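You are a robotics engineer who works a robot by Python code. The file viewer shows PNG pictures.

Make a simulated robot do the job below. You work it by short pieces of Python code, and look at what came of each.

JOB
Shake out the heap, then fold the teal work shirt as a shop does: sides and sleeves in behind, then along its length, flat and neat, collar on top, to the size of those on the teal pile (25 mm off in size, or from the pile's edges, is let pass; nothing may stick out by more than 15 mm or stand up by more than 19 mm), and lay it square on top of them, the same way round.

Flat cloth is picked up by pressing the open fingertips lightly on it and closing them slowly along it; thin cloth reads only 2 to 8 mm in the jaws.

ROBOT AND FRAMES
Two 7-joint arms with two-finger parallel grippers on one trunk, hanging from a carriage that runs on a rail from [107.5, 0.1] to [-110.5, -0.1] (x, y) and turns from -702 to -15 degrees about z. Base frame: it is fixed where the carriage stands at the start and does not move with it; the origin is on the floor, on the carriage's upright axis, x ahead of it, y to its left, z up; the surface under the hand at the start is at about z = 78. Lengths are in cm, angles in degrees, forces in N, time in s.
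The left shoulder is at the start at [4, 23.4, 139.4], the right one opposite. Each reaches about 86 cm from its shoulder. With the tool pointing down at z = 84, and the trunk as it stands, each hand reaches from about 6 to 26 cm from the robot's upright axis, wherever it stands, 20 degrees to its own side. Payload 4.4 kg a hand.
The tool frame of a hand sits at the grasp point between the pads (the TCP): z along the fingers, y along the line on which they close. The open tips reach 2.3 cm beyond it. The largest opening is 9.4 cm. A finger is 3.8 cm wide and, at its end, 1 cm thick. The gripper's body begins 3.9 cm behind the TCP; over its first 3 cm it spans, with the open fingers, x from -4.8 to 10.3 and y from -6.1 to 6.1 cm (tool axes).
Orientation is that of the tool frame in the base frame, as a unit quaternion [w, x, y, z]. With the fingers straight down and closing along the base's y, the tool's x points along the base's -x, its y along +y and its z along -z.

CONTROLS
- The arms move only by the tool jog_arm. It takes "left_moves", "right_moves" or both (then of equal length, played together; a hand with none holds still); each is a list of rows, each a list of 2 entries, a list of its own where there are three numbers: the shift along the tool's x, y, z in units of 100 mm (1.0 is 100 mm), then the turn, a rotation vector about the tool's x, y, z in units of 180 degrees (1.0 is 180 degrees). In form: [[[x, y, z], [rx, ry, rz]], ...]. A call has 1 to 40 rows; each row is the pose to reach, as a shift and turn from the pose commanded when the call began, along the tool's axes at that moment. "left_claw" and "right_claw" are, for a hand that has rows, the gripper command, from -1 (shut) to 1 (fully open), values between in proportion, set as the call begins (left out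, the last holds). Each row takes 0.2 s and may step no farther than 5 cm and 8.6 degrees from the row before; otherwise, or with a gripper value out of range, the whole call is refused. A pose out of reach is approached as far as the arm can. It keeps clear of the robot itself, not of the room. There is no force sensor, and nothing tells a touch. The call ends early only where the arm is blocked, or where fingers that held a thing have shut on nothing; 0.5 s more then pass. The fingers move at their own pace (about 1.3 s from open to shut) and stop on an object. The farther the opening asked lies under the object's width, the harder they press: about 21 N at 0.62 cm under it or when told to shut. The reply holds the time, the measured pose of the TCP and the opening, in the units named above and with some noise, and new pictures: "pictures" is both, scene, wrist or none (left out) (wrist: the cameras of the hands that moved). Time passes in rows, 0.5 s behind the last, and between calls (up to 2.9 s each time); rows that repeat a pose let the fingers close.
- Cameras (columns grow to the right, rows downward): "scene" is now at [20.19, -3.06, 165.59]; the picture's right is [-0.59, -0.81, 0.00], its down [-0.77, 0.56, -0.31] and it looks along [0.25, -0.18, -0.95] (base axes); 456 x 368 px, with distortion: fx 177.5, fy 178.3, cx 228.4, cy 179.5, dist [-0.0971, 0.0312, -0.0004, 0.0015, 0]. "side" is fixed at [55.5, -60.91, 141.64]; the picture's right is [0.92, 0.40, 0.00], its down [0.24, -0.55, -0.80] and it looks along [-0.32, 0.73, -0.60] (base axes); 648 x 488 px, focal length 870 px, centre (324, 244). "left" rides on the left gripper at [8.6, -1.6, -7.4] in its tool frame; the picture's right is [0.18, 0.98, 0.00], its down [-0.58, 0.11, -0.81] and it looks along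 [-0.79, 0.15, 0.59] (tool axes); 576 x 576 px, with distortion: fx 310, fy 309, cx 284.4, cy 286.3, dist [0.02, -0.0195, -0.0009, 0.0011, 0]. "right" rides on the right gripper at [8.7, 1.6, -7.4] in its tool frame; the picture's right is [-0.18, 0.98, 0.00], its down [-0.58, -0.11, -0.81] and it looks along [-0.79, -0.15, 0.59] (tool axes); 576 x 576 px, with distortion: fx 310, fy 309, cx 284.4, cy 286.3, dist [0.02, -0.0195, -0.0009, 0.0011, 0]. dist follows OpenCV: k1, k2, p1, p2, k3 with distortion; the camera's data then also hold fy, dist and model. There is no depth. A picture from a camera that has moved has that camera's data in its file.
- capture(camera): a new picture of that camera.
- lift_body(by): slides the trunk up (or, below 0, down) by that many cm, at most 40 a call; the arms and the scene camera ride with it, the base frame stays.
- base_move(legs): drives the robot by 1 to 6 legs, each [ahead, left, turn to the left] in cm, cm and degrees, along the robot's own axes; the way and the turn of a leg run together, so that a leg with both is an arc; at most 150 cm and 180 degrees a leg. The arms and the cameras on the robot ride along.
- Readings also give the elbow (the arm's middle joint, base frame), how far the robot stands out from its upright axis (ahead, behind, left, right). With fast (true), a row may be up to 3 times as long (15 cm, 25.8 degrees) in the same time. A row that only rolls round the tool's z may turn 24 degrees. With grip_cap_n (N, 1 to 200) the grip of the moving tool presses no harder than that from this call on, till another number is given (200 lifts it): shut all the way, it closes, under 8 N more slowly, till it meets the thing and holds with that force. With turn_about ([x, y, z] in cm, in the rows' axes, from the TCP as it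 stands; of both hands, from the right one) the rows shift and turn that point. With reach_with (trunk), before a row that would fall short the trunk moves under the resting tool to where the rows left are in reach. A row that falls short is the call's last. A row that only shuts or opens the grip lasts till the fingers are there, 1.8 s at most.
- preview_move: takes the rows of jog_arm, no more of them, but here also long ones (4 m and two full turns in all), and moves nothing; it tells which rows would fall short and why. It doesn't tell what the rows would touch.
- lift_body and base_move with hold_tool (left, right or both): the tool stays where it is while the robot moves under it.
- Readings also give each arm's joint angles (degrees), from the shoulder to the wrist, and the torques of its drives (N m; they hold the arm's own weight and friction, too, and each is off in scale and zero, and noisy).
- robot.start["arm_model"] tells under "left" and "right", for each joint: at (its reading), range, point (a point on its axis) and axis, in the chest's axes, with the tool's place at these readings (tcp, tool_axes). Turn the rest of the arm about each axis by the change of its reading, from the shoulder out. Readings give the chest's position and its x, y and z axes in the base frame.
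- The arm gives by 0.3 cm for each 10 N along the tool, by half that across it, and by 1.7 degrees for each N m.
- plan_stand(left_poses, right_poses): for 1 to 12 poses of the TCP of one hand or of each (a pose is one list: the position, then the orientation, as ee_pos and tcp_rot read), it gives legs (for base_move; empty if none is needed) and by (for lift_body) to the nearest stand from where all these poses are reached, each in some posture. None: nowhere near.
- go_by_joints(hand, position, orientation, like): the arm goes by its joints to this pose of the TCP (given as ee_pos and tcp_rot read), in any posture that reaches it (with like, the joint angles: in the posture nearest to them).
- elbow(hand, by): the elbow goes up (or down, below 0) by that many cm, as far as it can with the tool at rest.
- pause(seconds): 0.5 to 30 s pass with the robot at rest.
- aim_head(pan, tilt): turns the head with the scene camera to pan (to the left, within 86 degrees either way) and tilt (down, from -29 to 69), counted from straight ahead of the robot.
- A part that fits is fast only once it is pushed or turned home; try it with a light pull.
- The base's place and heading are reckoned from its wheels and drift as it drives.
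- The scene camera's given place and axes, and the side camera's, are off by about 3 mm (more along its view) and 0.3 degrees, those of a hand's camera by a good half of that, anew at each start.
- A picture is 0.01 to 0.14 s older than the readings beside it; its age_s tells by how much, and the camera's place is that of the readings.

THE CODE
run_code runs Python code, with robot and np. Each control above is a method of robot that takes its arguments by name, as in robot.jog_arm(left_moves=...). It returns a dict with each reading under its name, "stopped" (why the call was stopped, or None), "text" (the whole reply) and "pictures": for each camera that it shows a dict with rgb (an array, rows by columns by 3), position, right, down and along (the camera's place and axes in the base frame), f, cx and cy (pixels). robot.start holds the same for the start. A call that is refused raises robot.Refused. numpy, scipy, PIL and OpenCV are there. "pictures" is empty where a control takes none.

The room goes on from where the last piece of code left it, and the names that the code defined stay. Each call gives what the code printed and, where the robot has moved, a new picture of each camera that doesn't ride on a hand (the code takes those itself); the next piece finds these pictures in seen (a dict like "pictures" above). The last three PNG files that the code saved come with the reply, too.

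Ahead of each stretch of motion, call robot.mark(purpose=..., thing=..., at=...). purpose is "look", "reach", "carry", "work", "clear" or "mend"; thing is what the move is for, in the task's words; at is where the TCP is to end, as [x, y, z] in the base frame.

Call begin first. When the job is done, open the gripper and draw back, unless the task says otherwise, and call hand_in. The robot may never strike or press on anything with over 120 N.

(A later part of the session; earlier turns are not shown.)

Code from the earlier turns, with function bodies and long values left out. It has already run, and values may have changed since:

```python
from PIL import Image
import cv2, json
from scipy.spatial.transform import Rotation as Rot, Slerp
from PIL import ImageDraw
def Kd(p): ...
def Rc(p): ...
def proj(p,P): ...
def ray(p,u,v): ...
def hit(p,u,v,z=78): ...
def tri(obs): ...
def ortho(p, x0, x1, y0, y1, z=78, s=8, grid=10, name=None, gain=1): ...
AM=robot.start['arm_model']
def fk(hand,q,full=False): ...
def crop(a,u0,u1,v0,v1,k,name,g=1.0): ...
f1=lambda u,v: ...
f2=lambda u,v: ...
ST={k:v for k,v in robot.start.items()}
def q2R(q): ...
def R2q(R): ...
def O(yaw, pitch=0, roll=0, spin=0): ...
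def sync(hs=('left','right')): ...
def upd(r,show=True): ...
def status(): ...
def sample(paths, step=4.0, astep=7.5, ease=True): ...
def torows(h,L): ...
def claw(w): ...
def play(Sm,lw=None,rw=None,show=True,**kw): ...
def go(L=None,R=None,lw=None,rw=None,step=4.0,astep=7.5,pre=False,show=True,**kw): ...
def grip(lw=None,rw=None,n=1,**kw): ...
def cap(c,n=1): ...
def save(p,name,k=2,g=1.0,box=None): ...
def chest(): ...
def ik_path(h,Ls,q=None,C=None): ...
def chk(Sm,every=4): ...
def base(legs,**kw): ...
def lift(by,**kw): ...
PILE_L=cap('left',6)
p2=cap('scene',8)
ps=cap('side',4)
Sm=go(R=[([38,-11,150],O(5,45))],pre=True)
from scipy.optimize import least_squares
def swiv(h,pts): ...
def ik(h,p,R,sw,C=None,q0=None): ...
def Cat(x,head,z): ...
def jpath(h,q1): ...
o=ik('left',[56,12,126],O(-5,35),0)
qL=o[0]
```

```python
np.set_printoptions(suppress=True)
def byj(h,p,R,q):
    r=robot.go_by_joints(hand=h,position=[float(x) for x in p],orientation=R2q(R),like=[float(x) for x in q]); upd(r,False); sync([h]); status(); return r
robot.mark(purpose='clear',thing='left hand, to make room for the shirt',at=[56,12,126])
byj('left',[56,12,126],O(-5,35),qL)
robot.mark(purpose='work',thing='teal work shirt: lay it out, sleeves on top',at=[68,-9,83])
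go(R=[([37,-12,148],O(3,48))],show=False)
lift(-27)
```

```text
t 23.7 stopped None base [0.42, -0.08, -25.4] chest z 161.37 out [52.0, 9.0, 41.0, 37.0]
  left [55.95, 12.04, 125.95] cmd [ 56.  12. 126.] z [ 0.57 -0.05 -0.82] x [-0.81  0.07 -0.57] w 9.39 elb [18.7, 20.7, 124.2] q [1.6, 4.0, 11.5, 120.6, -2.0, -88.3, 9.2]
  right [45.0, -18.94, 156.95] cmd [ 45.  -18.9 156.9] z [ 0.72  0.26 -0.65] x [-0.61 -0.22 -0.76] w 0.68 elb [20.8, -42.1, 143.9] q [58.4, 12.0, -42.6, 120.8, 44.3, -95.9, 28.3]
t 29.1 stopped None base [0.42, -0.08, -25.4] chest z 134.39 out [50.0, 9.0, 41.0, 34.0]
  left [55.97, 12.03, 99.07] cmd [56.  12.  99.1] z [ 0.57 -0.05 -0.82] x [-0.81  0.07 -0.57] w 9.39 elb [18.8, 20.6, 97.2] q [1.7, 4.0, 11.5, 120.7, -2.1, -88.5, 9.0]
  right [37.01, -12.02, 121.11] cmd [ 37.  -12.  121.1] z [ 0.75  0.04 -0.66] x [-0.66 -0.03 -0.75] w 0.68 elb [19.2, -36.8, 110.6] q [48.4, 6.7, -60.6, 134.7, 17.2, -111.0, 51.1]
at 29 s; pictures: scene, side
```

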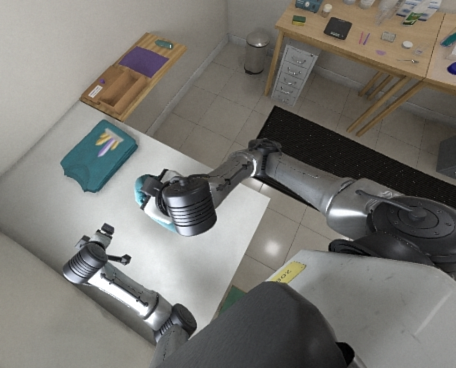

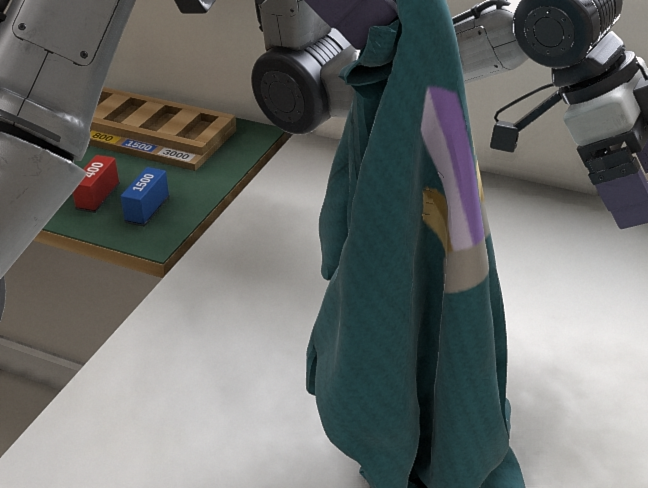

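```python
def slide(dx,turn=0,**kw):
    th=np.radians(ST['robot x, y, heading'][2])
    legs=[[float(dx*np.cos(th)),float(-dx*np.sin(th)),0]] if dx else []
    if turn: legs.append([0,0,float(turn)])
    return base(legs,**kw)
slide(20)
Sm=sample({'right':[([63,-10,105],O(0,38)),([71,-8,91],O(0,28)),([72,-8,84.5],O(0,22))]},step=3.5); chk(Sm)
play(Sm)
p2=cap('scene',4); ortho(p2,5,95,-42,42,z=79,s=12,grid=10,name='o.png',gain=1.3)
p1=cap('right'); save(p1,'r.png',1.2,1.3)
```

```text
t 31.8 stopped None base [19.5, -0.06, -25.6] chest z 134.39 out [50.0, 9.0, 41.0, 34.0]
  left [76.01, 11.94, 99.02] cmd [76.  11.9 99. ] z [ 0.57 -0.05 -0.82] x [-0.81  0.08 -0.57] w 9.39 elb [38.7, 20.61, 97.2] q [1.7, 3.9, 11.5, 120.6, -2.1, -88.3, 9.1]
  right [56.98, -12.04, 121.08] cmd [ 57.  -12.  121.1] z [ 0.75  0.04 -0.66] x [-0.66 -0.03 -0.75] w 0.68 elb [39.0, -36.8, 110.6] q [48.4, 6.7, -60.6, 134.7, 17.2, -111.0, 51.1]
right max elbow y -25.1 max err 0.05 end q [ 39.  -9. -71.  57.  20. -64.  40.] elbow [ 39.  -25.1 106.9]
t 35.1 stopped None base [19.55, -0.05, -25.6] chest z 134.35 out [54.0, 9.0, 41.0, 30.0]
  left [76.04, 11.91, 98.99] cmd [76.  11.9 99. ] z [ 0.57 -0.05 -0.82] x [-0.81  0.08 -0.57] w 9.39 elb [38.8, 20.6, 97.1] q [1.7, 3.9, 11.5, 120.6, -2.1, -88.4, 9.1]
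  right [72.04, -7.98, 84.49] cmd [72.  -8.  84.5] z [ 0.37 -0.   -0.93] x [-0.93  0.   -0.37] w 0.68 elb [39.1, -25.1, 106.9] q [39.6, -9.2, -70.9, 56.5, 20.4, -64.0, 40.2]
at 35 s; pictures: scene, side, o.png, r.png
```

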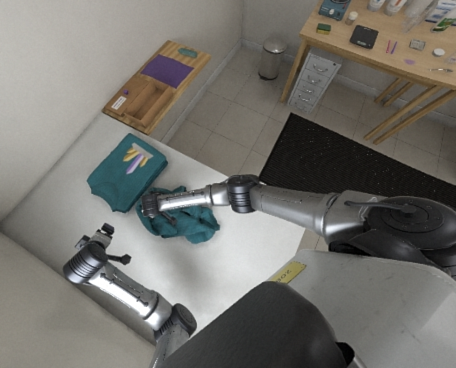

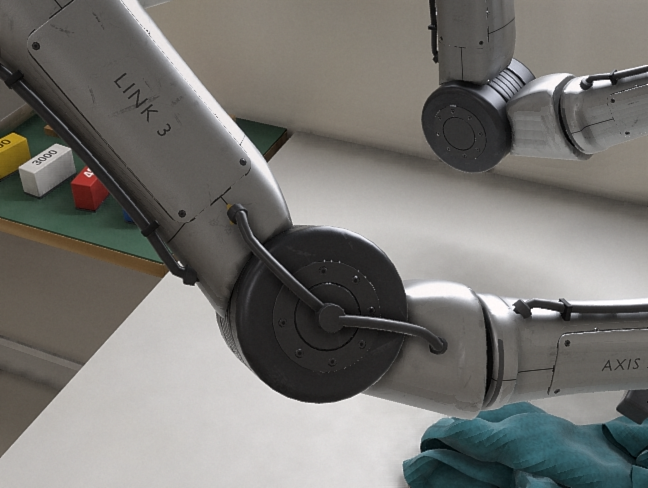

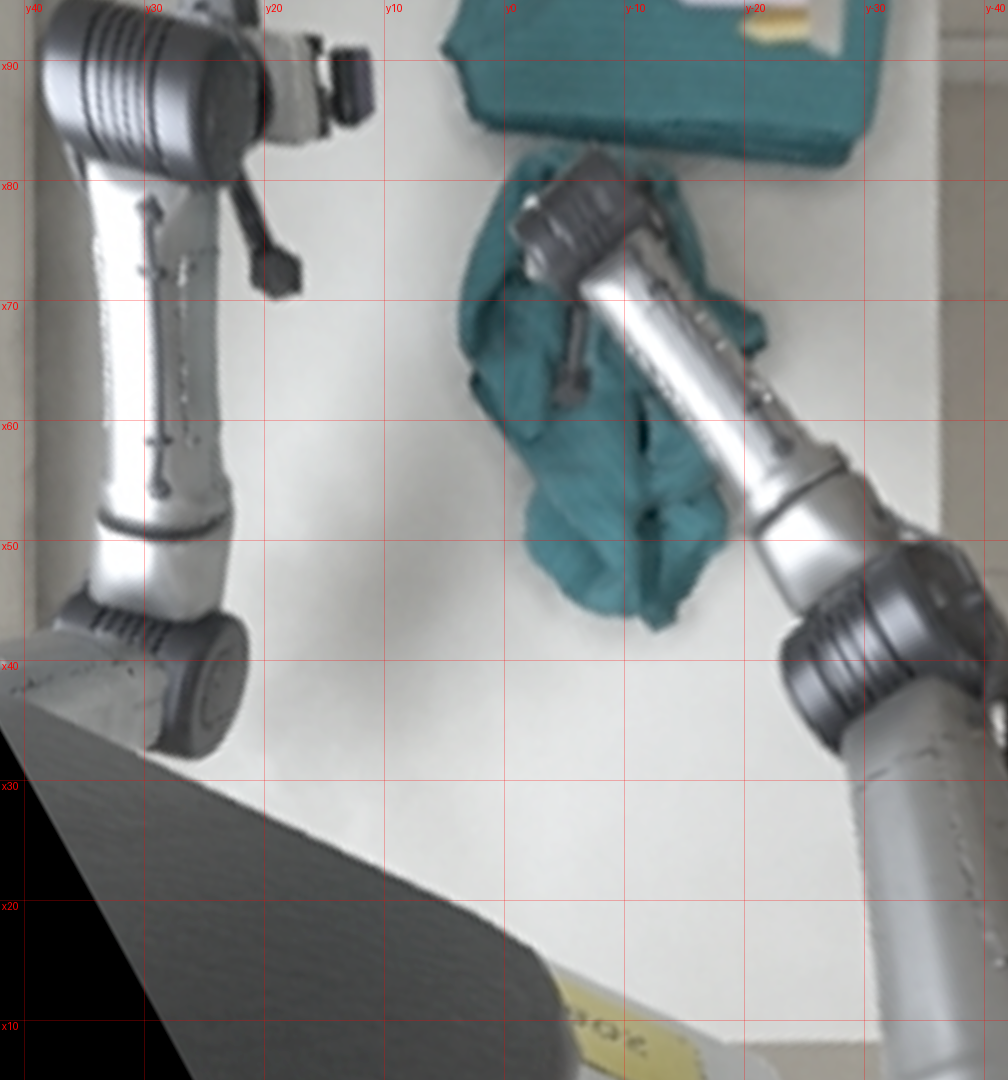

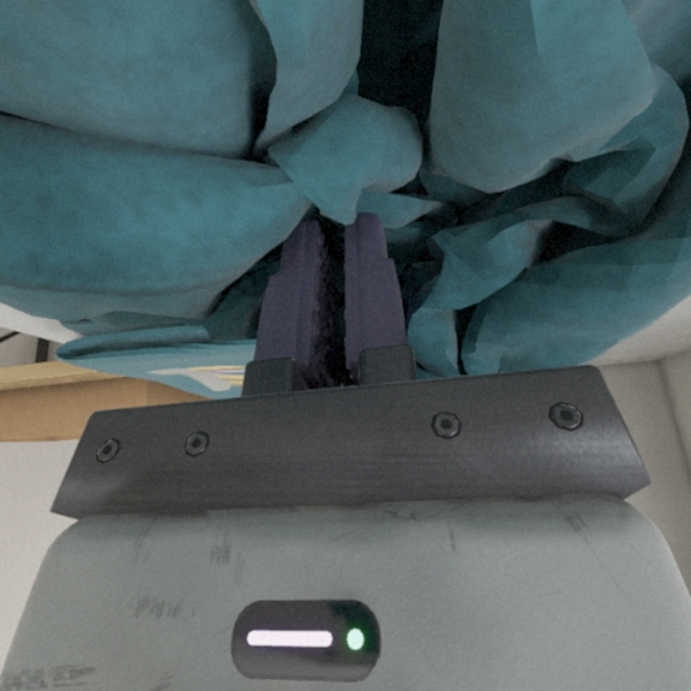

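```python
robot.mark(purpose='clear',thing='collar of the teal work shirt',at=[52,-20,104])
grip(rw=6,show=False)
Sm=sample({'right':[([69,-8,94],O(0,18)),([52,-20,104],O(25,0))]}); chk(Sm)
play(Sm,rw=9.4)
p2=cap('scene',6); ortho(p2,35,90,-35,20,z=81,s=18,grid=5,name='o.png',gain=1.4)
p1=cap('right',3); save(p1,'r.png',2,1.4)
```

```text
right max elbow y -26.0 max err 0.03 end q [  42.   20.  -63.  119.   52. -114.   29.] elbow [ 32.  -43.1 108.6]
t 39.2 stopped None base [19.55, -0.05, -25.6] chest z 134.43 out [50.0, 9.0, 41.0, 43.0]
  left [76.04, 11.95, 98.99] cmd [76.  11.9 99. ] z [ 0.57 -0.05 -0.82] x [-0.81  0.08 -0.57] w 9.39 elb [38.8, 20.6, 97.2] q [1.7, 3.9, 11.5, 120.5, -2.1, -88.2, 9.1]
  right [52.05, -19.99, 103.98] cmd [ 52. -20. 104.] z [-0.  0. -1.] x [-0.91 -0.42 -0.  ] w 9.35 elb [34.9, -47.6, 115.9] q [57.3, 25.2, -79.3, 119.0, 62.1, -100.0, 38.1]
at 39 s; pictures: scene, side, o.png, r.png
```

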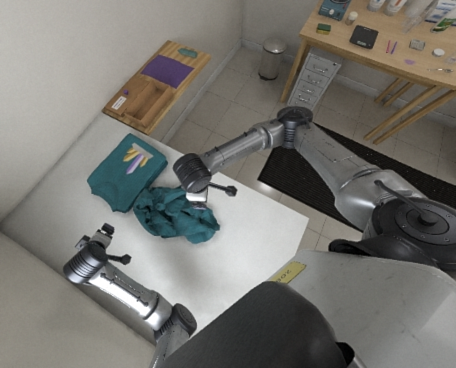

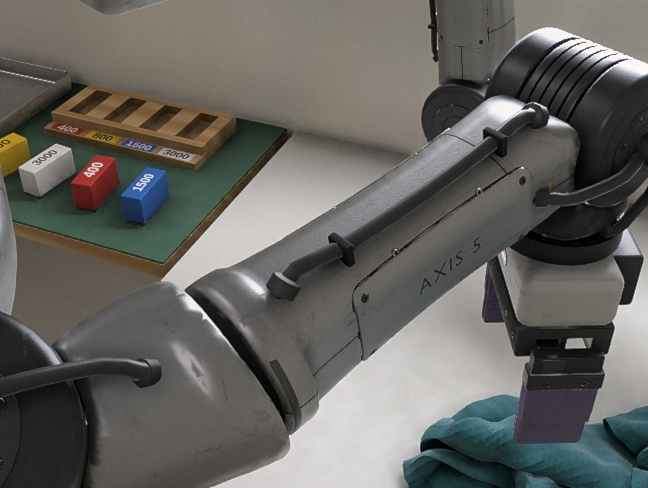

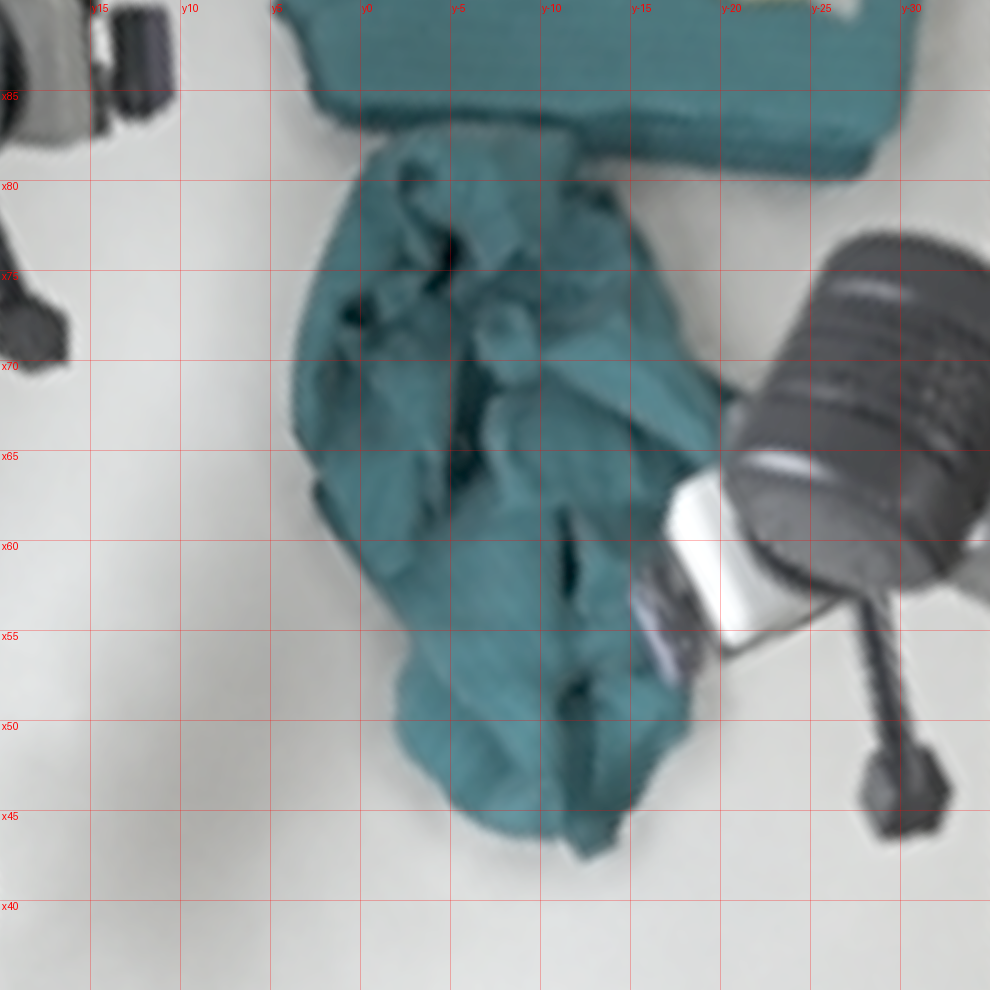

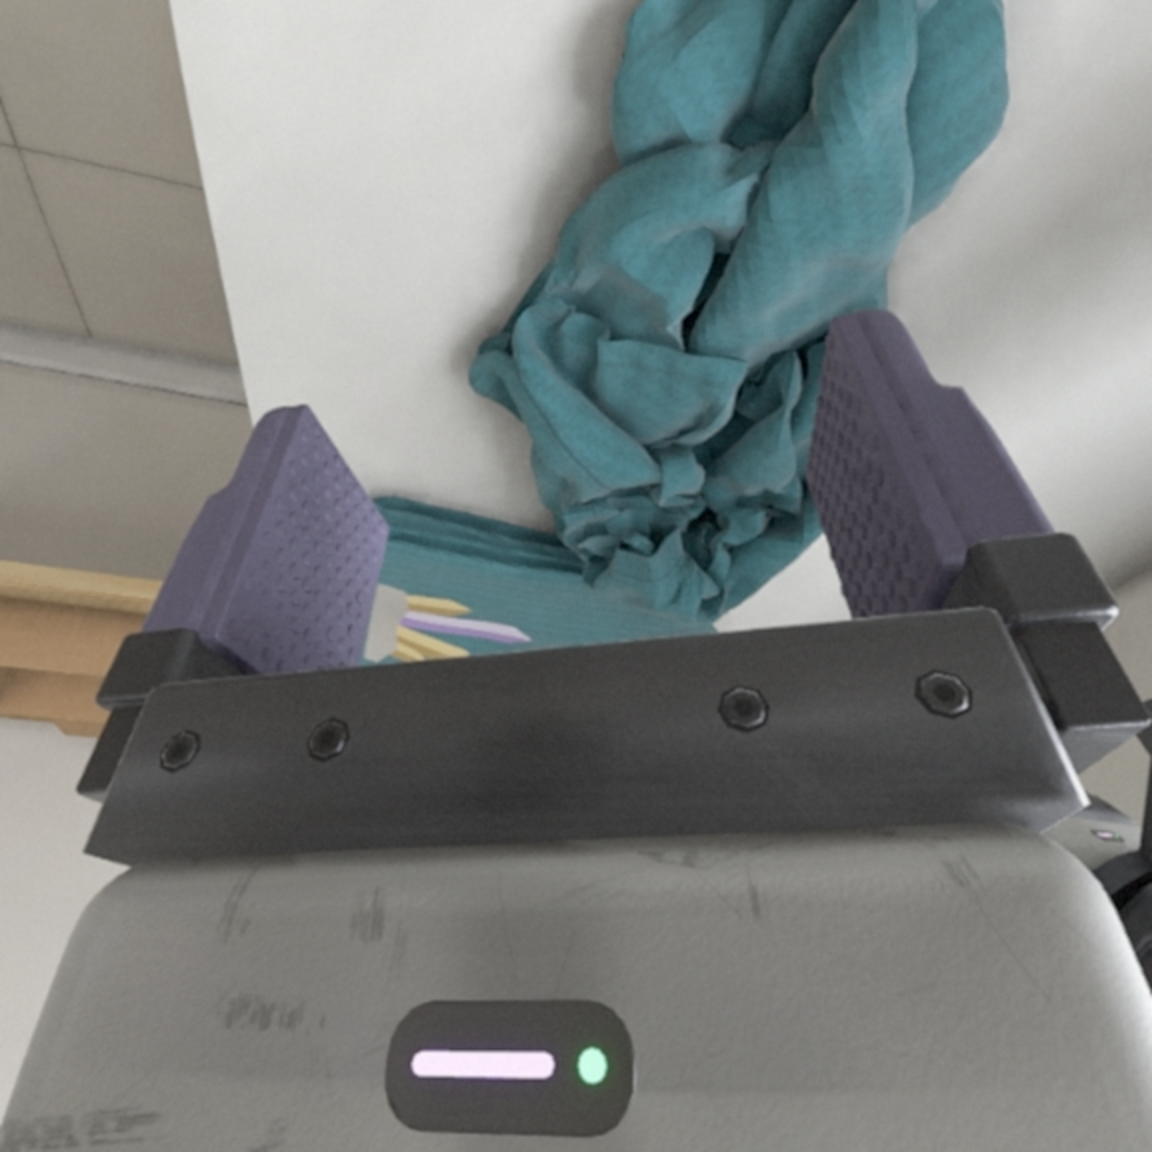

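```python
A1=cap('right',8); save(A1,'r.png',6,1.5,box=(225,425,110,325))
robot.mark(purpose='reach',thing='left shoulder of the teal work shirt',at=[66,9,97])
Sm=sample({'left':[([66,8,97],O(-60,0,10))]}); chk(Sm)
Sm=sample({'left':[([63,7,97],O(-50,0,25))]}); chk(Sm)
```

```text
left max elbow y 31.7 max err 0.04 end q [   5.   28.  -19.  123.   20. -115.   -6.] elbow [ 46.2  31.7 101.2]
left max elbow y 24.8 max err 0.04 end q [  -4.    5.  -12.  127.  -23. -115.  -23.] elbow [35.3 21.3 96.9]
at 39 s; pictures: r.png
```

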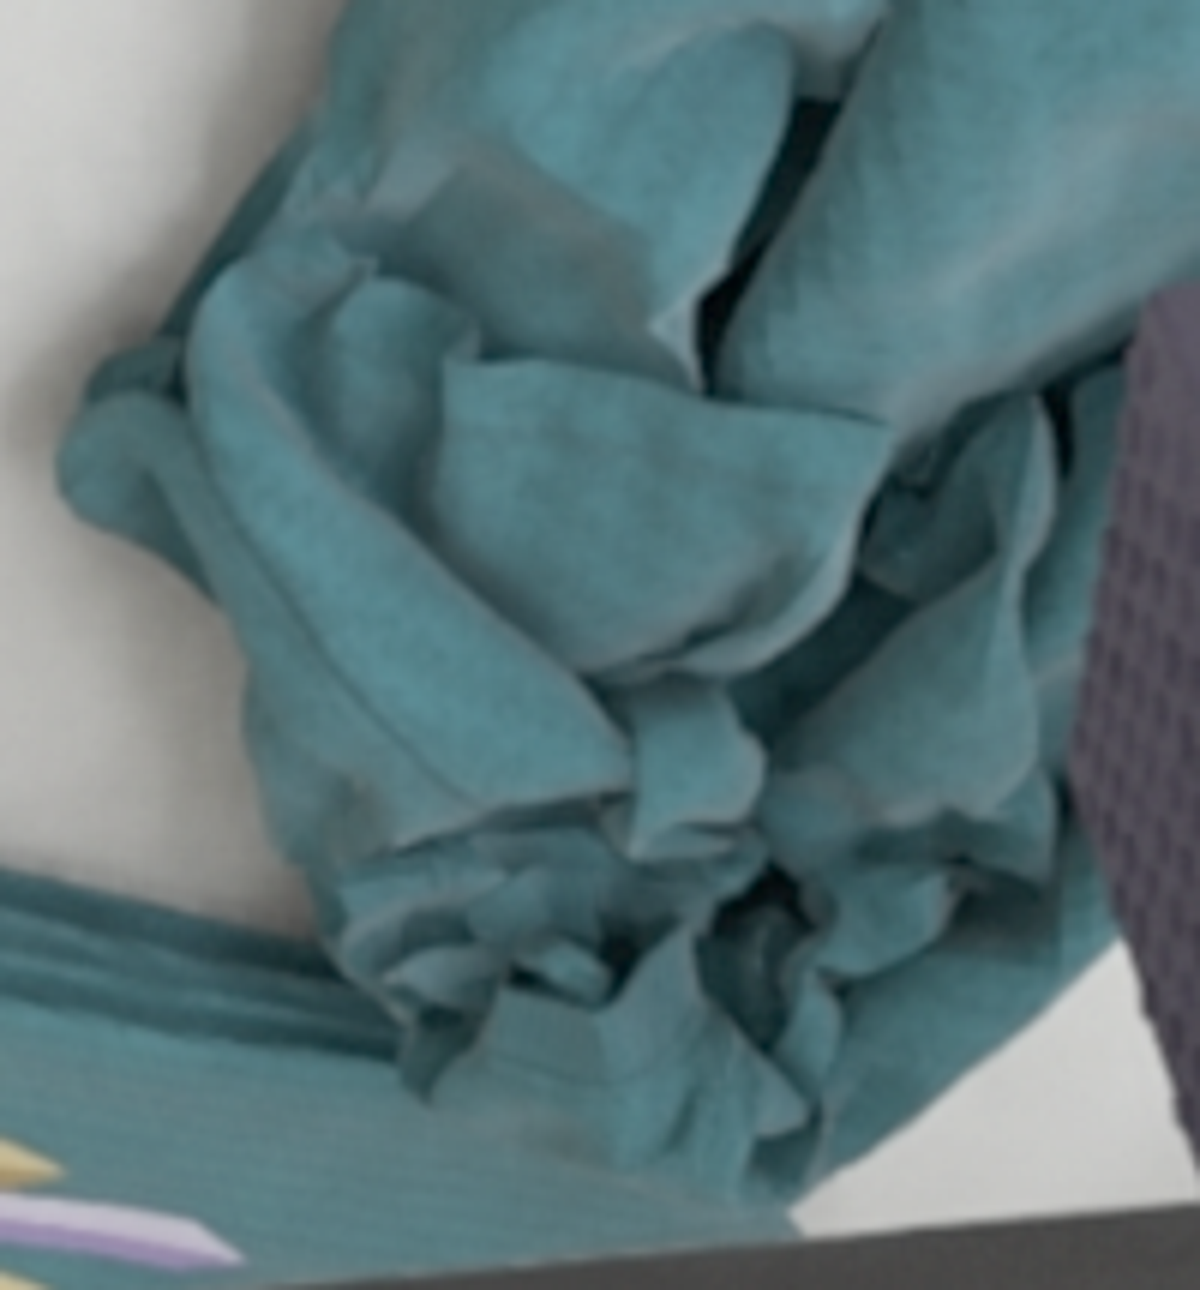

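```python
for C in [Cat(26,-25.6,144),Cat(26,-15,144),Cat(22,-15,142)]:
    print('stand',C[0])
    for h,P,Rq,sw in [('left',[62,7,98],O(-45,0),15),('left',[66,0,81],O(-20,0),10),('left',[66,0,81],O(-20,15),10),('right',[65,-10,82],O(0,0),45),('right',[65,-10,82],O(0,20),45)]:
        o=ik(h,P,Rq,sw,C); print('  ',h,P,[np.round(x,0) for x in o])
```

```text
stand [ 26.   0. 144.]
   left [62, 7, 98] [array([ -13.,   12.,  -11.,  123.,    9., -107.,   -3.]), array([ 38.,  28., 108.]), np.float64(0.0), np.float64(15.0)]
   left [66, 0, 81] [array([ -2.,   4., -16.,  82.,   4., -79.,  21.]), array([ 42.,  20., 107.]), np.float64(0.0), np.float64(10.0)]
   left [66, 0, 81] [array([ -8.,   5., -17.,  87.,  -4., -64.,  25.]), array([ 39.,  22., 107.]), np.float64(0.0), np.float64(10.0)]
   right [65, -10, 82] [array([ 27.,  -7., -67.,  51.,  24., -70.,  31.]), array([ 39., -24., 112.]), np.float64(0.0), np.float64(45.0)]
   right [65, -10, 82] [array([ 22.,  -0., -69.,  64.,   7., -57.,  41.]), array([ 34., -27., 110.]), np.float64(0.0), np.float64(45.0)]
stand [ 26.   0. 144.]
   left [62, 7, 98] [array([  -5.,   10.,  -21.,  117.,    8., -109.,   -6.]), array([ 37.,  27., 107.]), np.float64(0.0), np.float64(15.0)]
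   left [66, 0, 81] [array([  4.,   0., -23.,  74.,   2., -78.,  18.]), array([ 41.,  19., 107.]), np.float64(0.0), np.float64(10.0)]
   left [66, 0, 81] [array([ -1.,   2., -24.,  80.,  -4., -64.,  21.]), array([ 38.,  21., 106.]), np.float64(0.0), np.float64(10.0)]
   right [65, -10, 82] [array([ 24.,   3., -62.,  63.,  24., -73.,  37.]), array([ 40., -27., 110.]), np.float64(0.0), np.float64(45.0)]
   right [65, -10, 82] [array([ 18.,   8., -64.,  72.,   6., -60.,  48.]), array([ 36., -29., 109.]), np.float64(0.0), np.float64(45.0)]
stand [ 22.   0. 142.]
   left [62, 7, 98] [array([   1.,    9.,  -18.,  114.,   10., -112.,   -8.]), array([ 37.,  25., 105.]), np.float64(0.0), np.float64(15.0)]
   left [66, 0, 81] [array([  9.,  -0., -21.,  72.,   3., -81.,  15.]), array([ 40.,  18., 105.]), np.float64(0.0), np.float64(10.0)]
   left [66, 0, 81] [array([  3.,   1., -22.,  79.,  -2., -67.,  17.]), array([ 36.,  20., 105.]), np.float64(0.0), np.float64(10.0)]
   right [65, -10, 82] [array([ 29.,   0., -61.,  58.,  26., -74.,  35.]), array([ 39., -26., 110.]), np.float64(0.0), np.float64(45.0)]
   right [65, -10, 82] [array([ 23.,   6., -63.,  69.,   9., -61.,  45.]), array([ 35., -29., 108.]), np.float64(0.0), np.float64(45.0)]
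at 39 s; pictures: none, as the robot has not moved
```

```python
lift(9); slide(5)
Sm=sample({'left':[([63,7,97],O(-48,8))],'right':[([61,-25,99],O(50,5))]}); chk(Sm)
```

```text
t 40.8 stopped None base [19.55, -0.05, -25.6] chest z 143.38 out [50.0, 9.0, 41.0, 43.0]
  left [75.98, 11.92, 107.96] cmd [ 76.   11.9 108. ] z [ 0.57 -0.05 -0.82] x [-0.81  0.08 -0.57] w 9.39 elb [38.8, 20.6, 106.2] q [1.7, 3.9, 11.5, 120.6, -2.2, -88.3, 9.0]
  right [51.99, -20.0, 112.91] cmd [ 52.  -20.  112.9] z [-0.  0. -1.] x [-0.91 -0.42  0.  ] w 9.35 elb [34.9, -47.6, 124.9] q [57.3, 25.3, -79.4, 119.0, 62.3, -100.0, 38.2]
t 42.2 stopped None base [24.79, 0.03, -25.4] chest z 143.39 out [50.0, 9.0, 41.0, 43.0]
  left [80.89, 11.9, 107.97] cmd [ 80.9  11.9 108. ] z [ 0.57 -0.05 -0.82] x [-0.81  0.08 -0.57] w 9.39 elb [43.7, 20.5, 106.2] q [1.7, 3.9, 11.5, 120.5, -2.1, -88.3, 9.0]
  right [56.87, -20.04, 112.96] cmd [ 56.9 -20.  113. ] z [-0.  0. -1.] x [-0.91 -0.42 -0.  ] w 9.35 elb [39.8, -47.6, 124.9] q [57.4, 25.3, -79.3, 119.0, 62.3, -100.0, 38.2]
left max elbow y 27.1 max err 0.03 end q [-15.   9.  -6. 122.   9. -99. -12.] elbow [ 35.2  27.1 106.7]
right max elbow y -47.8 max err 0.03 end q [ 52.  28. -88.  99.  55. -75.  -2.] elbow [ 36.8 -48.  122.4]
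at 42 s; pictures: scene, side
```

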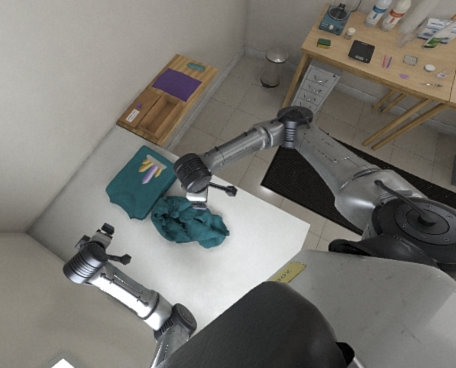

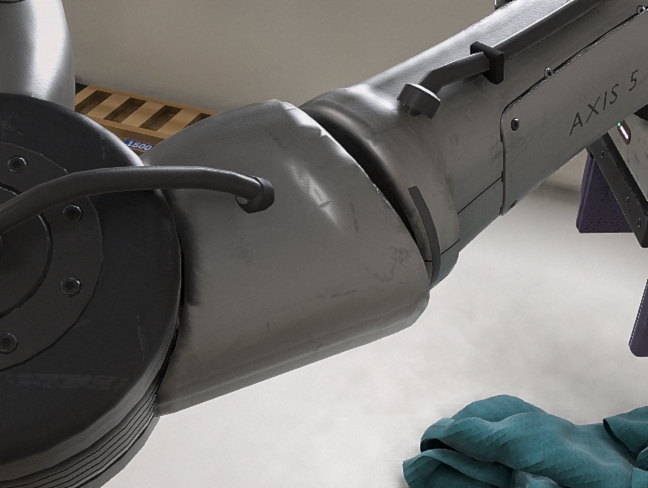

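```python
robot.mark(purpose='reach',thing='shoulders of the teal work shirt',at=[63,5,96])
go(L=[([63,5,96],O(-48,10))],R=[([62,-20,97],O(50,0))])
B1=cap('left',6); save(B1,'l.png',3,1.2,box=(90,480,0,340))
B2=cap('right',6); save(B2,'r.png',3,1.5,box=(120,510,0,340))
B0=cap('scene',6); ortho(B0,35,90,-35,20,z=81,s=18,grid=5,name='o.png',gain=1.4)
```

```text
t 44.2 stopped None base [24.82, 0.03, -25.4] chest z 143.39 out [48.0, 9.0, 34.0, 39.0]
  left [63.04, 5.03, 96.0] cmd [63.  5. 96.] z [ 0.12 -0.13 -0.99] x [-0.66  0.73 -0.17] w 9.39 elb [35.2, 26.2, 106.6] q [-14.0, 7.7, -8.4, 120.0, 7.4, -95.2, -10.9]
  right [62.0, -20.01, 96.99] cmd [ 62. -20.  97.] z [ 0.  0. -1.] x [-0.64 -0.77 -0.  ] w 9.35 elb [40.4, -43.4, 120.8] q [51.6, 18.8, -90.0, 92.5, 52.8, -79.9, 1.7]
at 44 s; pictures: scene, side, l.png, r.png, o.png
```

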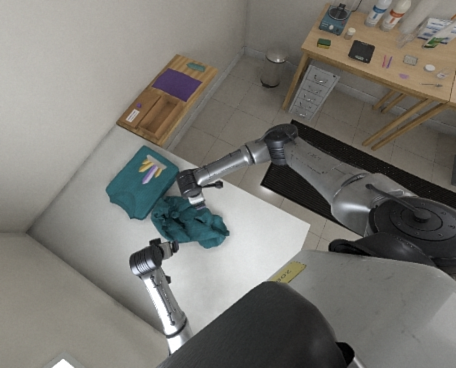

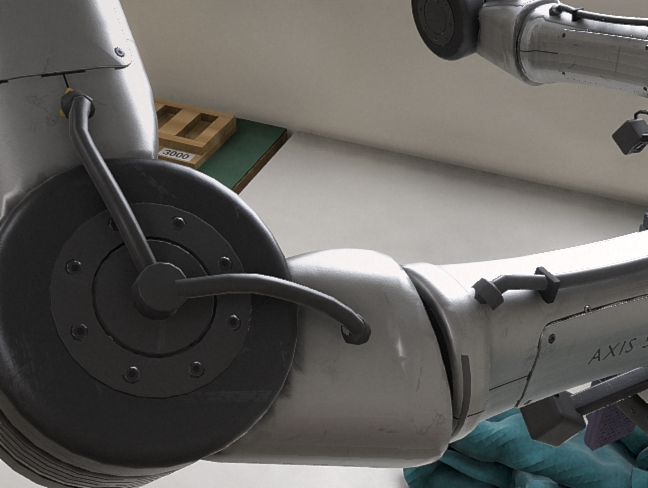

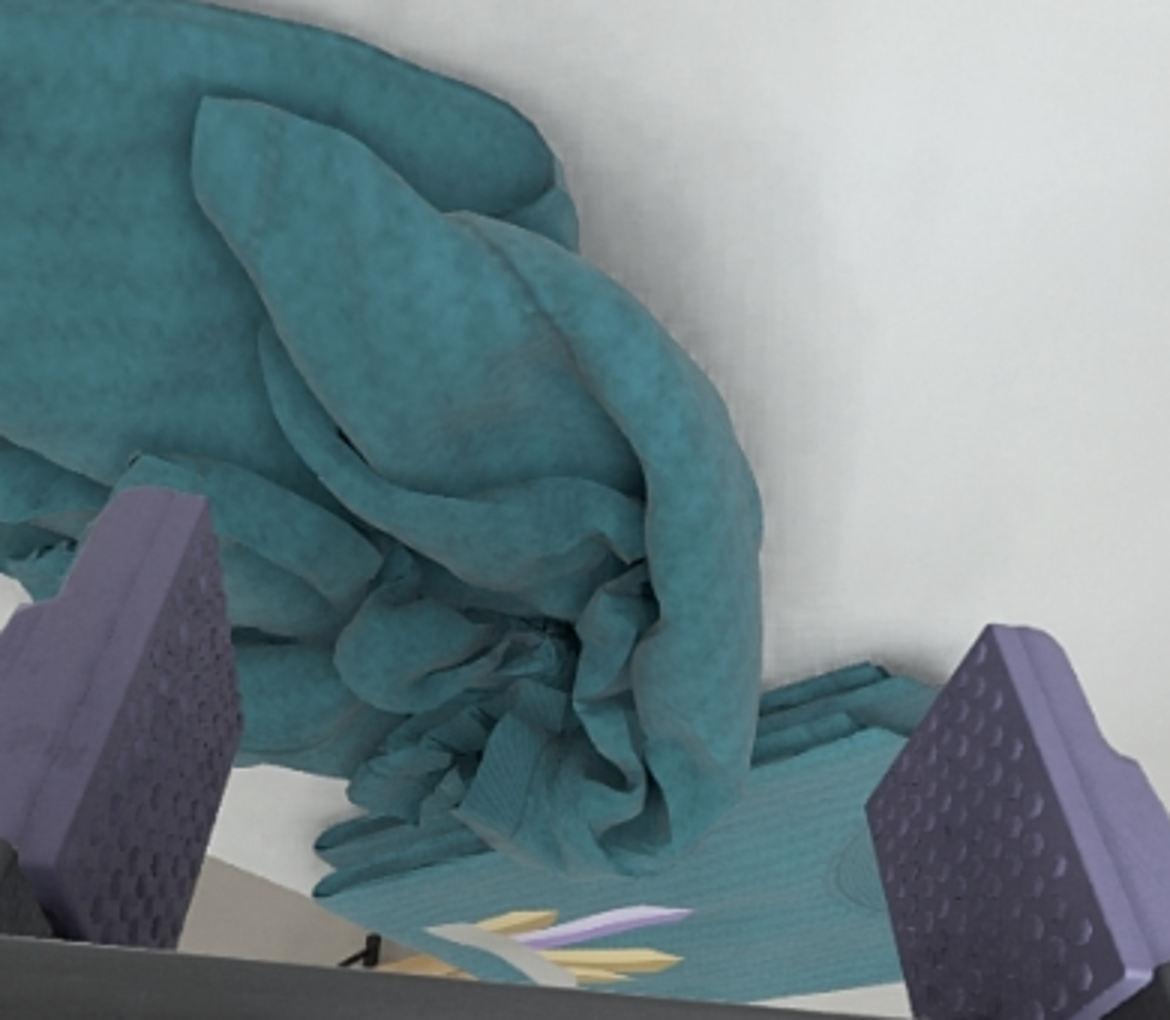

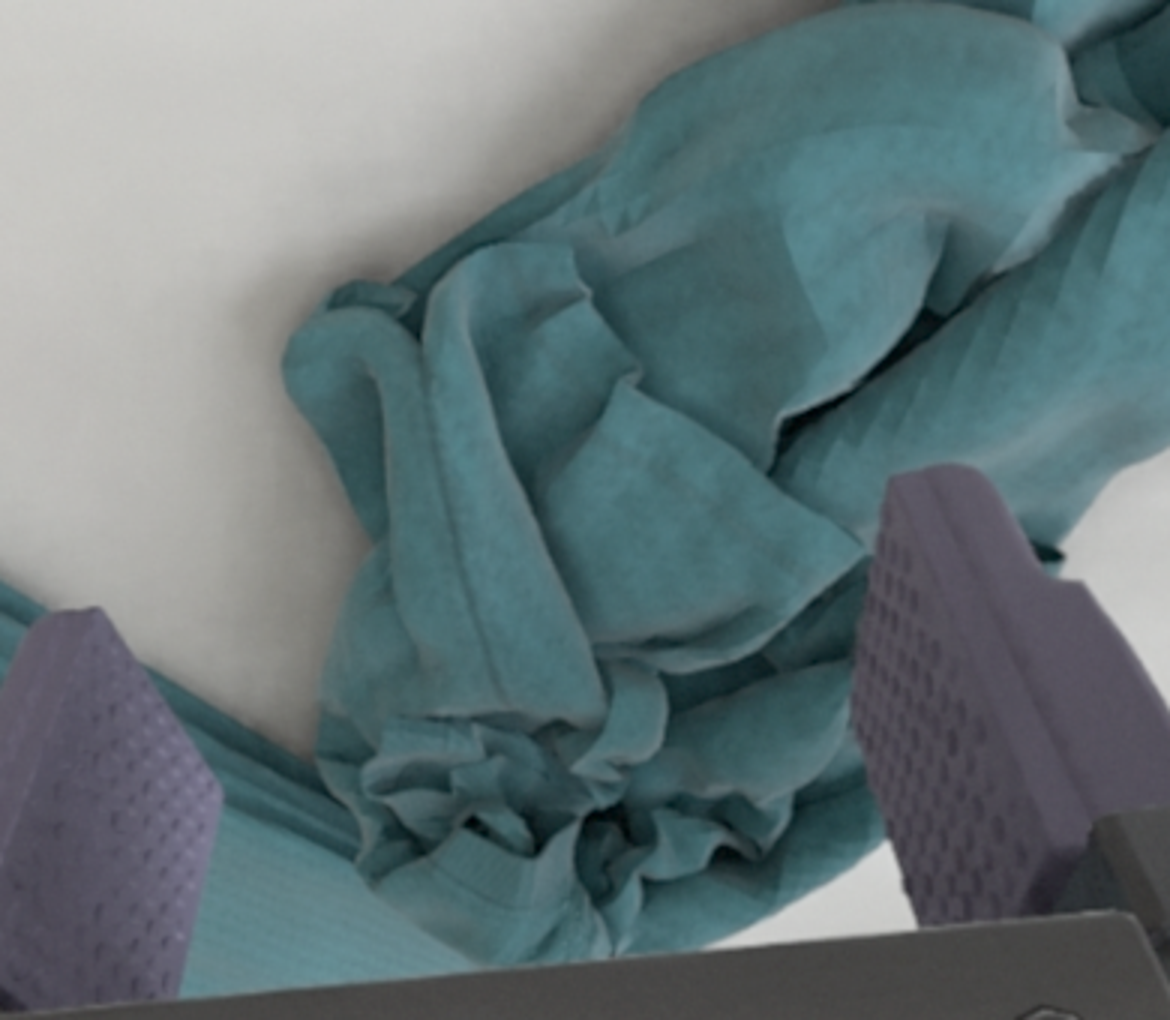

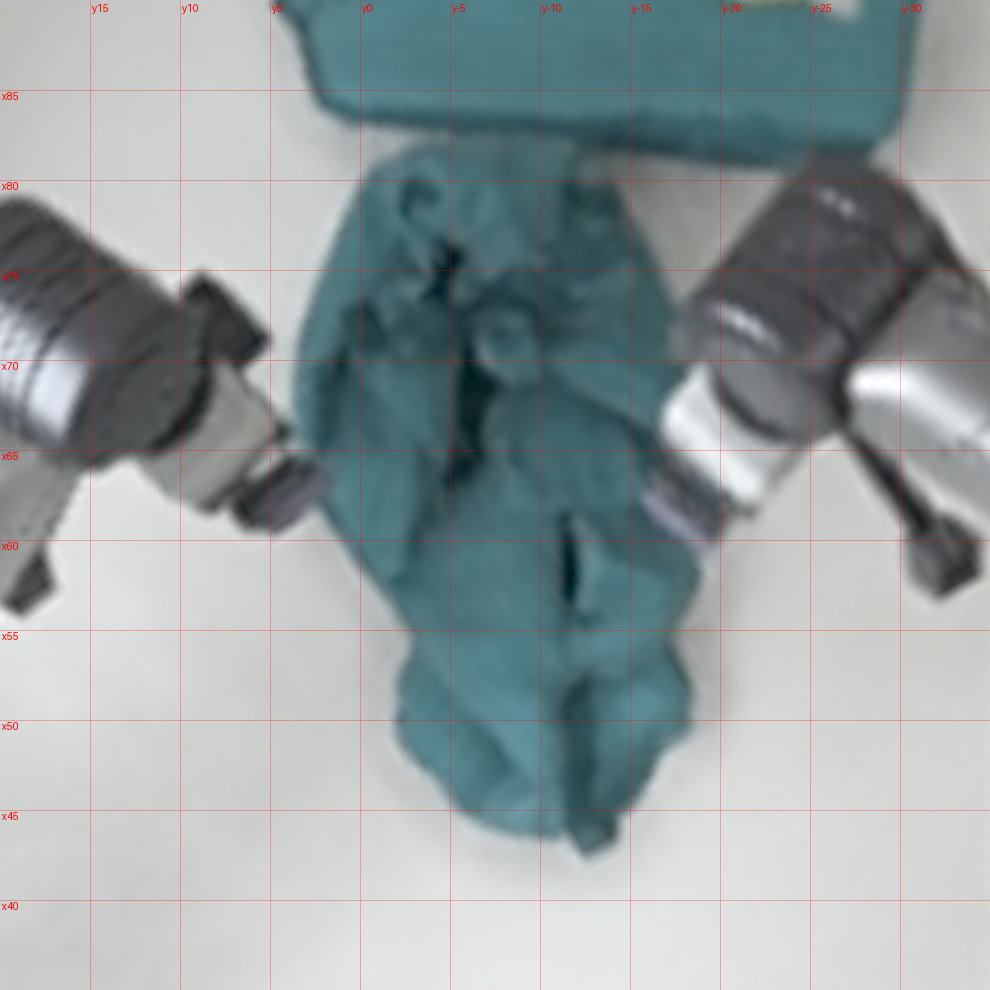

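```python
from scipy import ndimage as ndi
def warp(p,x0,x1,y0,y1,z,s):
    xs=x1-(np.arange(int((x1-x0)*s))+.5)/s; ys=y1-(np.arange(int((y1-y0)*s))+.5)/s
    X,Y=np.meshgrid(xs,ys,indexing='ij')
    uv=np.nan_to_num(proj(p,np.stack([X,Y,z+np.zeros_like(X)],-1)),nan=-10).astype(np.float32)
    return cv2.remap(p['rgb'].astype(np.float32),uv[...,0],uv[...,1],cv2.INTER_LINEAR)
def teal(im): return (im[...,1]-im[...,0]>0.12*im[...,1])&(im[...,1]>8)
def sweep(ps,box,zs,s=8,sig=4):
    Cs=[];Is=[]
    for z in zs:
        W=[warp(p,*box,z,s) for p in ps]; M=[teal(w) for w in W]
        G=[np.log(w[...,1]+8) for w in W]; G=[ndi.gaussian_filter(g,.8)-ndi.gaussian_filter(g,5) for g in G]
        num=0;den=0.3
        for i in range(len(ps)):
            for j in range(i):
                m=(M[i]&M[j]).astype(float); f=lambda a:ndi.gaussian_filter(a*m,sig)
                w=f(1+0*m); num=num+w*f(G[i]*G[j])/np.sqrt(f(G[i]**2)*f(G[j]**2)+1e-7); den=den+w
        Cs.append(num/den)
    Cs=np.array(Cs); Cs=ndi.gaussian_filter(Cs,(.7,1.5,1.5))
    return np.array(zs)[Cs.argmax(0)],Cs.max(0)
import matplotlib; matplotlib.use('Agg'); import matplotlib.pyplot as plt
box=(55,83,-24,8)
H,Cf=sweep([A1,B1,B2],box,np.arange(78,88,.2))
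fig,ax=plt.subplots(1,2,figsize=(16,7.5))
ex=[box[3],box[2],box[0],box[1]]
ax[0].imshow(np.clip(warp(B2,*box,H,8)/140,0,1),extent=ex); m=ax[1].imshow(np.where(Cf>.3,H,np.nan),extent=ex,cmap='turbo'); plt.colorbar(m); plt.tight_layout(); plt.savefig('h.png'); plt.close()
a1=lambda u,v:(A1,u/6+225-.5,v/6+110-.5); b1=lambda u,v:(B1,u/3+90-.5,v/3-.5); b2=lambda u,v:(B2,u/3+120-.5,v/3-.5)
for n,o in dict(Rcuff=[a1(890,430),b2(865,545),b1(135,457)],Rsh=[a1(495,808),b2(505,710)],Rridge=[a1(630,785),b2(603,718)],Rbump=[a1(765,770),b2(667,715)],Rb2=[a1(720,682),b2(650,672)],Lridge=[a1(960,812),b2(745,797)],Lr2=[a1(1055,880),b2(780,845)],Lcuff=[a1(1035,400),b1(265,330)],Lsh=[b1(640,562),b2(762,808)]).items():
    X,e=tri(o); print(n,X.round(1),np.round(e,2))
```

```text
Traceback (most recent call last):
  File "code23", line 22, in <module>
    import matplotlib; matplotlib.use('Agg'); import matplotlib.pyplot as plt
    ^^^^^^^^^^^^^^^^^
ModuleNotFoundError: No module named 'matplotlib'
at 44 s; pictures: none, as the robot has not moved
```

```python
def gridded(im,box,s,grid=5,name=None):
    x0,x1,y0,y1=box; I=Image.fromarray(im); D=ImageDraw.Draw(I,'RGBA')
    for x in np.arange(np.ceil(x0/grid)*grid,x1,grid):
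        D.line([(0,(x1-x)*s),(I.width,(x1-x)*s)],fill=(255,0,0,70));D.text((2,(x1-x)*s),'x%g'%x,fill=(255,255,255,255))
    for y in np.arange(np.ceil(y0/grid)*grid,y1,grid):
        D.line([((y1-y)*s,0),((y1-y)*s,I.height)],fill=(255,0,0,70));D.text(((y1-y)*s+2,2),'y%g'%y,fill=(255,255,255,255))
    if name: I.save(name)
    return I
def showH(H,Cf,box,z0,z1,name,k=3,s=8,thr=.3):
    c=cv2.applyColorMap((np.clip((H-z0)/(z1-z0),0,1)*255).astype(np.uint8),cv2.COLORMAP_TURBO)[...,::-1].copy(); c[Cf<thr]=60
    c=cv2.resize(c,None,fx=k,fy=k,interpolation=cv2.INTER_NEAREST); I=gridded(c,box,s*k); D=ImageDraw.Draw(I)
    for i in range(8,H.shape[0],16):
        for j in range(8,H.shape[1],16):
            if Cf[i,j]>thr: D.text((j*k-10,i*k-5),'%.1f'%(H[i,j]-78),fill=(0,0,0))
    I.save(name)
box=(55,83,-24,8)
H,Cf=sweep([A1,B1,B2],box,np.arange(78,88,.2))
showH(H,Cf,box,78,88,'h.png',k=4)
H3=cv2.resize(ndi.median_filter(H,7),None,fx=4,fy=4)
gridded((np.clip(warp(B2,*box,H3,32)/130,0,1)*255).astype(np.uint8),box,32,name='h2.png')
a1=lambda u,v:(A1,u/6+225-.5,v/6+110-.5); b1=lambda u,v:(B1,u/3+90-.5,v/3-.5); b2=lambda u,v:(B2,u/3+120-.5,v/3-.5)
for n,o in dict(Rcuff=[a1(890,430),b2(865,545),b1(135,457)],Rsh=[a1(495,808),b2(505,710)],Rridge=[a1(630,785),b2(603,718)],Rbump=[a1(765,770),b2(667,715)],Rb2=[a1(720,682),b2(650,672)],Lridge=[a1(960,812),b2(745,797)],Lr2=[a1(1055,880),b2(780,845)],Lcuff=[a1(1035,400),b1(265,330)],Lsh=[b1(640,562),b2(762,808)]).items():
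    X,e=tri(o); print(n,X.round(1),np.round(e,2))
```

```text
Rcuff [60.9 -8.1 82.8] [0.13 0.15 0.18]
Rsh [ 71.4 -11.9  83.1] [0.01 0.01]
Rridge [69.3 -9.7 83.7] [0.09 0.09]
Rbump [69.2 -6.6 82.2] [0.42 0.42]
Rb2 [69.  -7.4 80.3] [0.09 0.09]
Lridge [70.1 -1.2 81.8] [0.04 0.04]
Lr2 [70.6  1.2 82.9] [0.16 0.16]
Lcuff [61.4 -4.3 80.3] [0.33 0.33]
Lsh [70.8 -0.1 82.2] [0.81 0.81]
at 44 s; pictures: h.png, h2.png
```

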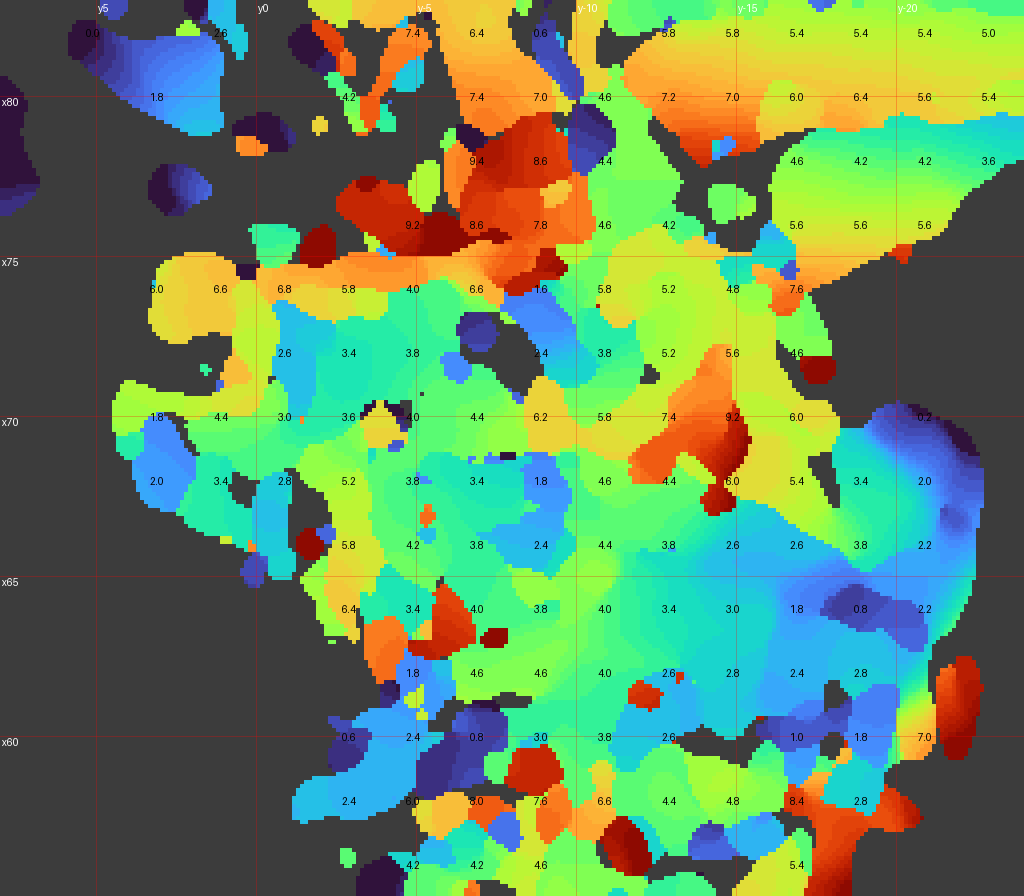

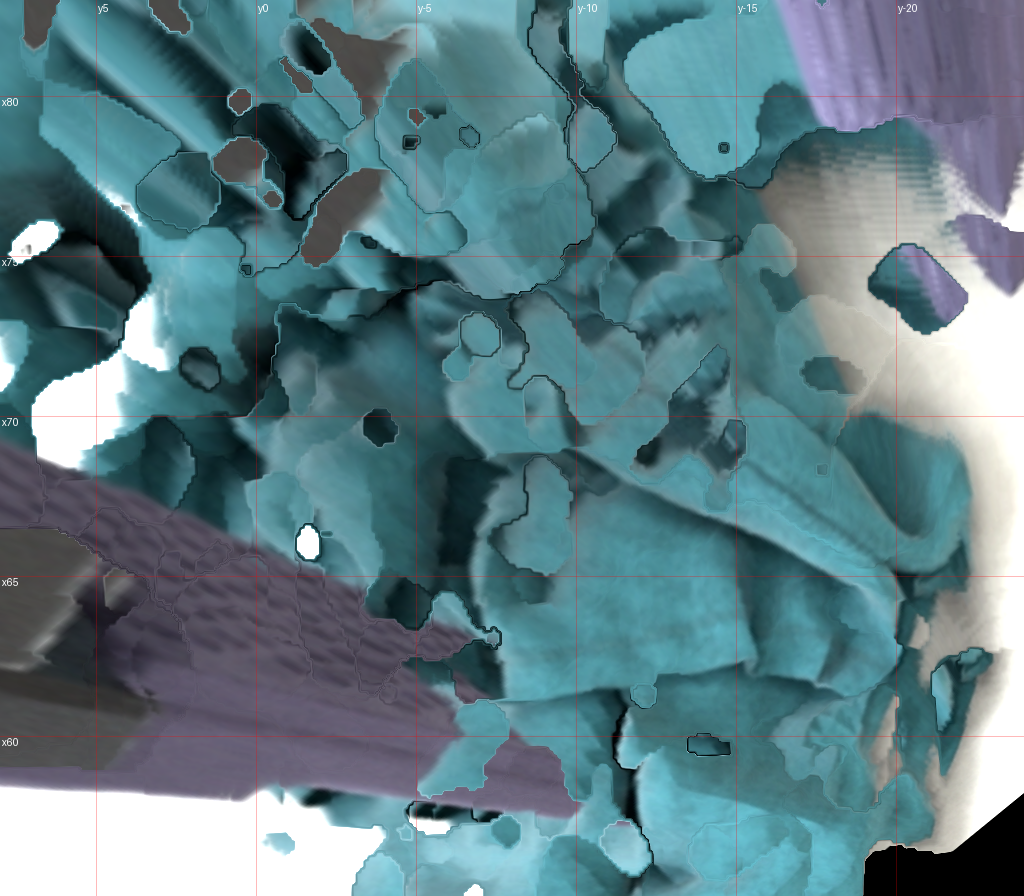

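```python
def epi(src,pts,dst,box,k,name,zs=np.arange(78,88.1,1),g=1.5):
    im=dst['rgb'][box[2]:box[3],box[0]:box[1]]; im=(255*(im/255.)**(1/g)).astype(np.uint8)
    I=Image.fromarray(im).resize((im.shape[1]*k,im.shape[0]*k),Image.BICUBIC); D=ImageDraw.Draw(I)
    cols=['red','yellow','magenta','white','orange','lime','blue']
    for i,(p,u,v) in enumerate(pts):
        P=np.array([hit(p,u,v,z) for z in zs]); uv=(proj(dst,P)-[box[0]-.5,box[2]-.5])*k
        D.line([tuple(x) for x in uv],fill=cols[i%7])
        for z,x in zip(zs,uv): D.text(tuple(x),'%d'%(z-78),fill=cols[i%7])
    I.save(name)
pts=[b1(265,330),b1(400,495),b1(570,480),b1(600,535),b1(640,562),b1(582,640),b1(645,470)]
epi(B1,pts,B2,(270,430,170,330),7,'e1.png')
epi(B1,pts,A1,(320,425,150,310),7,'e2.png')
epi(B1,pts,B1,(150,360,60,300),5,'e0.png',zs=[80,80.01],g=1.2)
```

```text
at 44 s; pictures: e1.png, e2.png, e0.png
```

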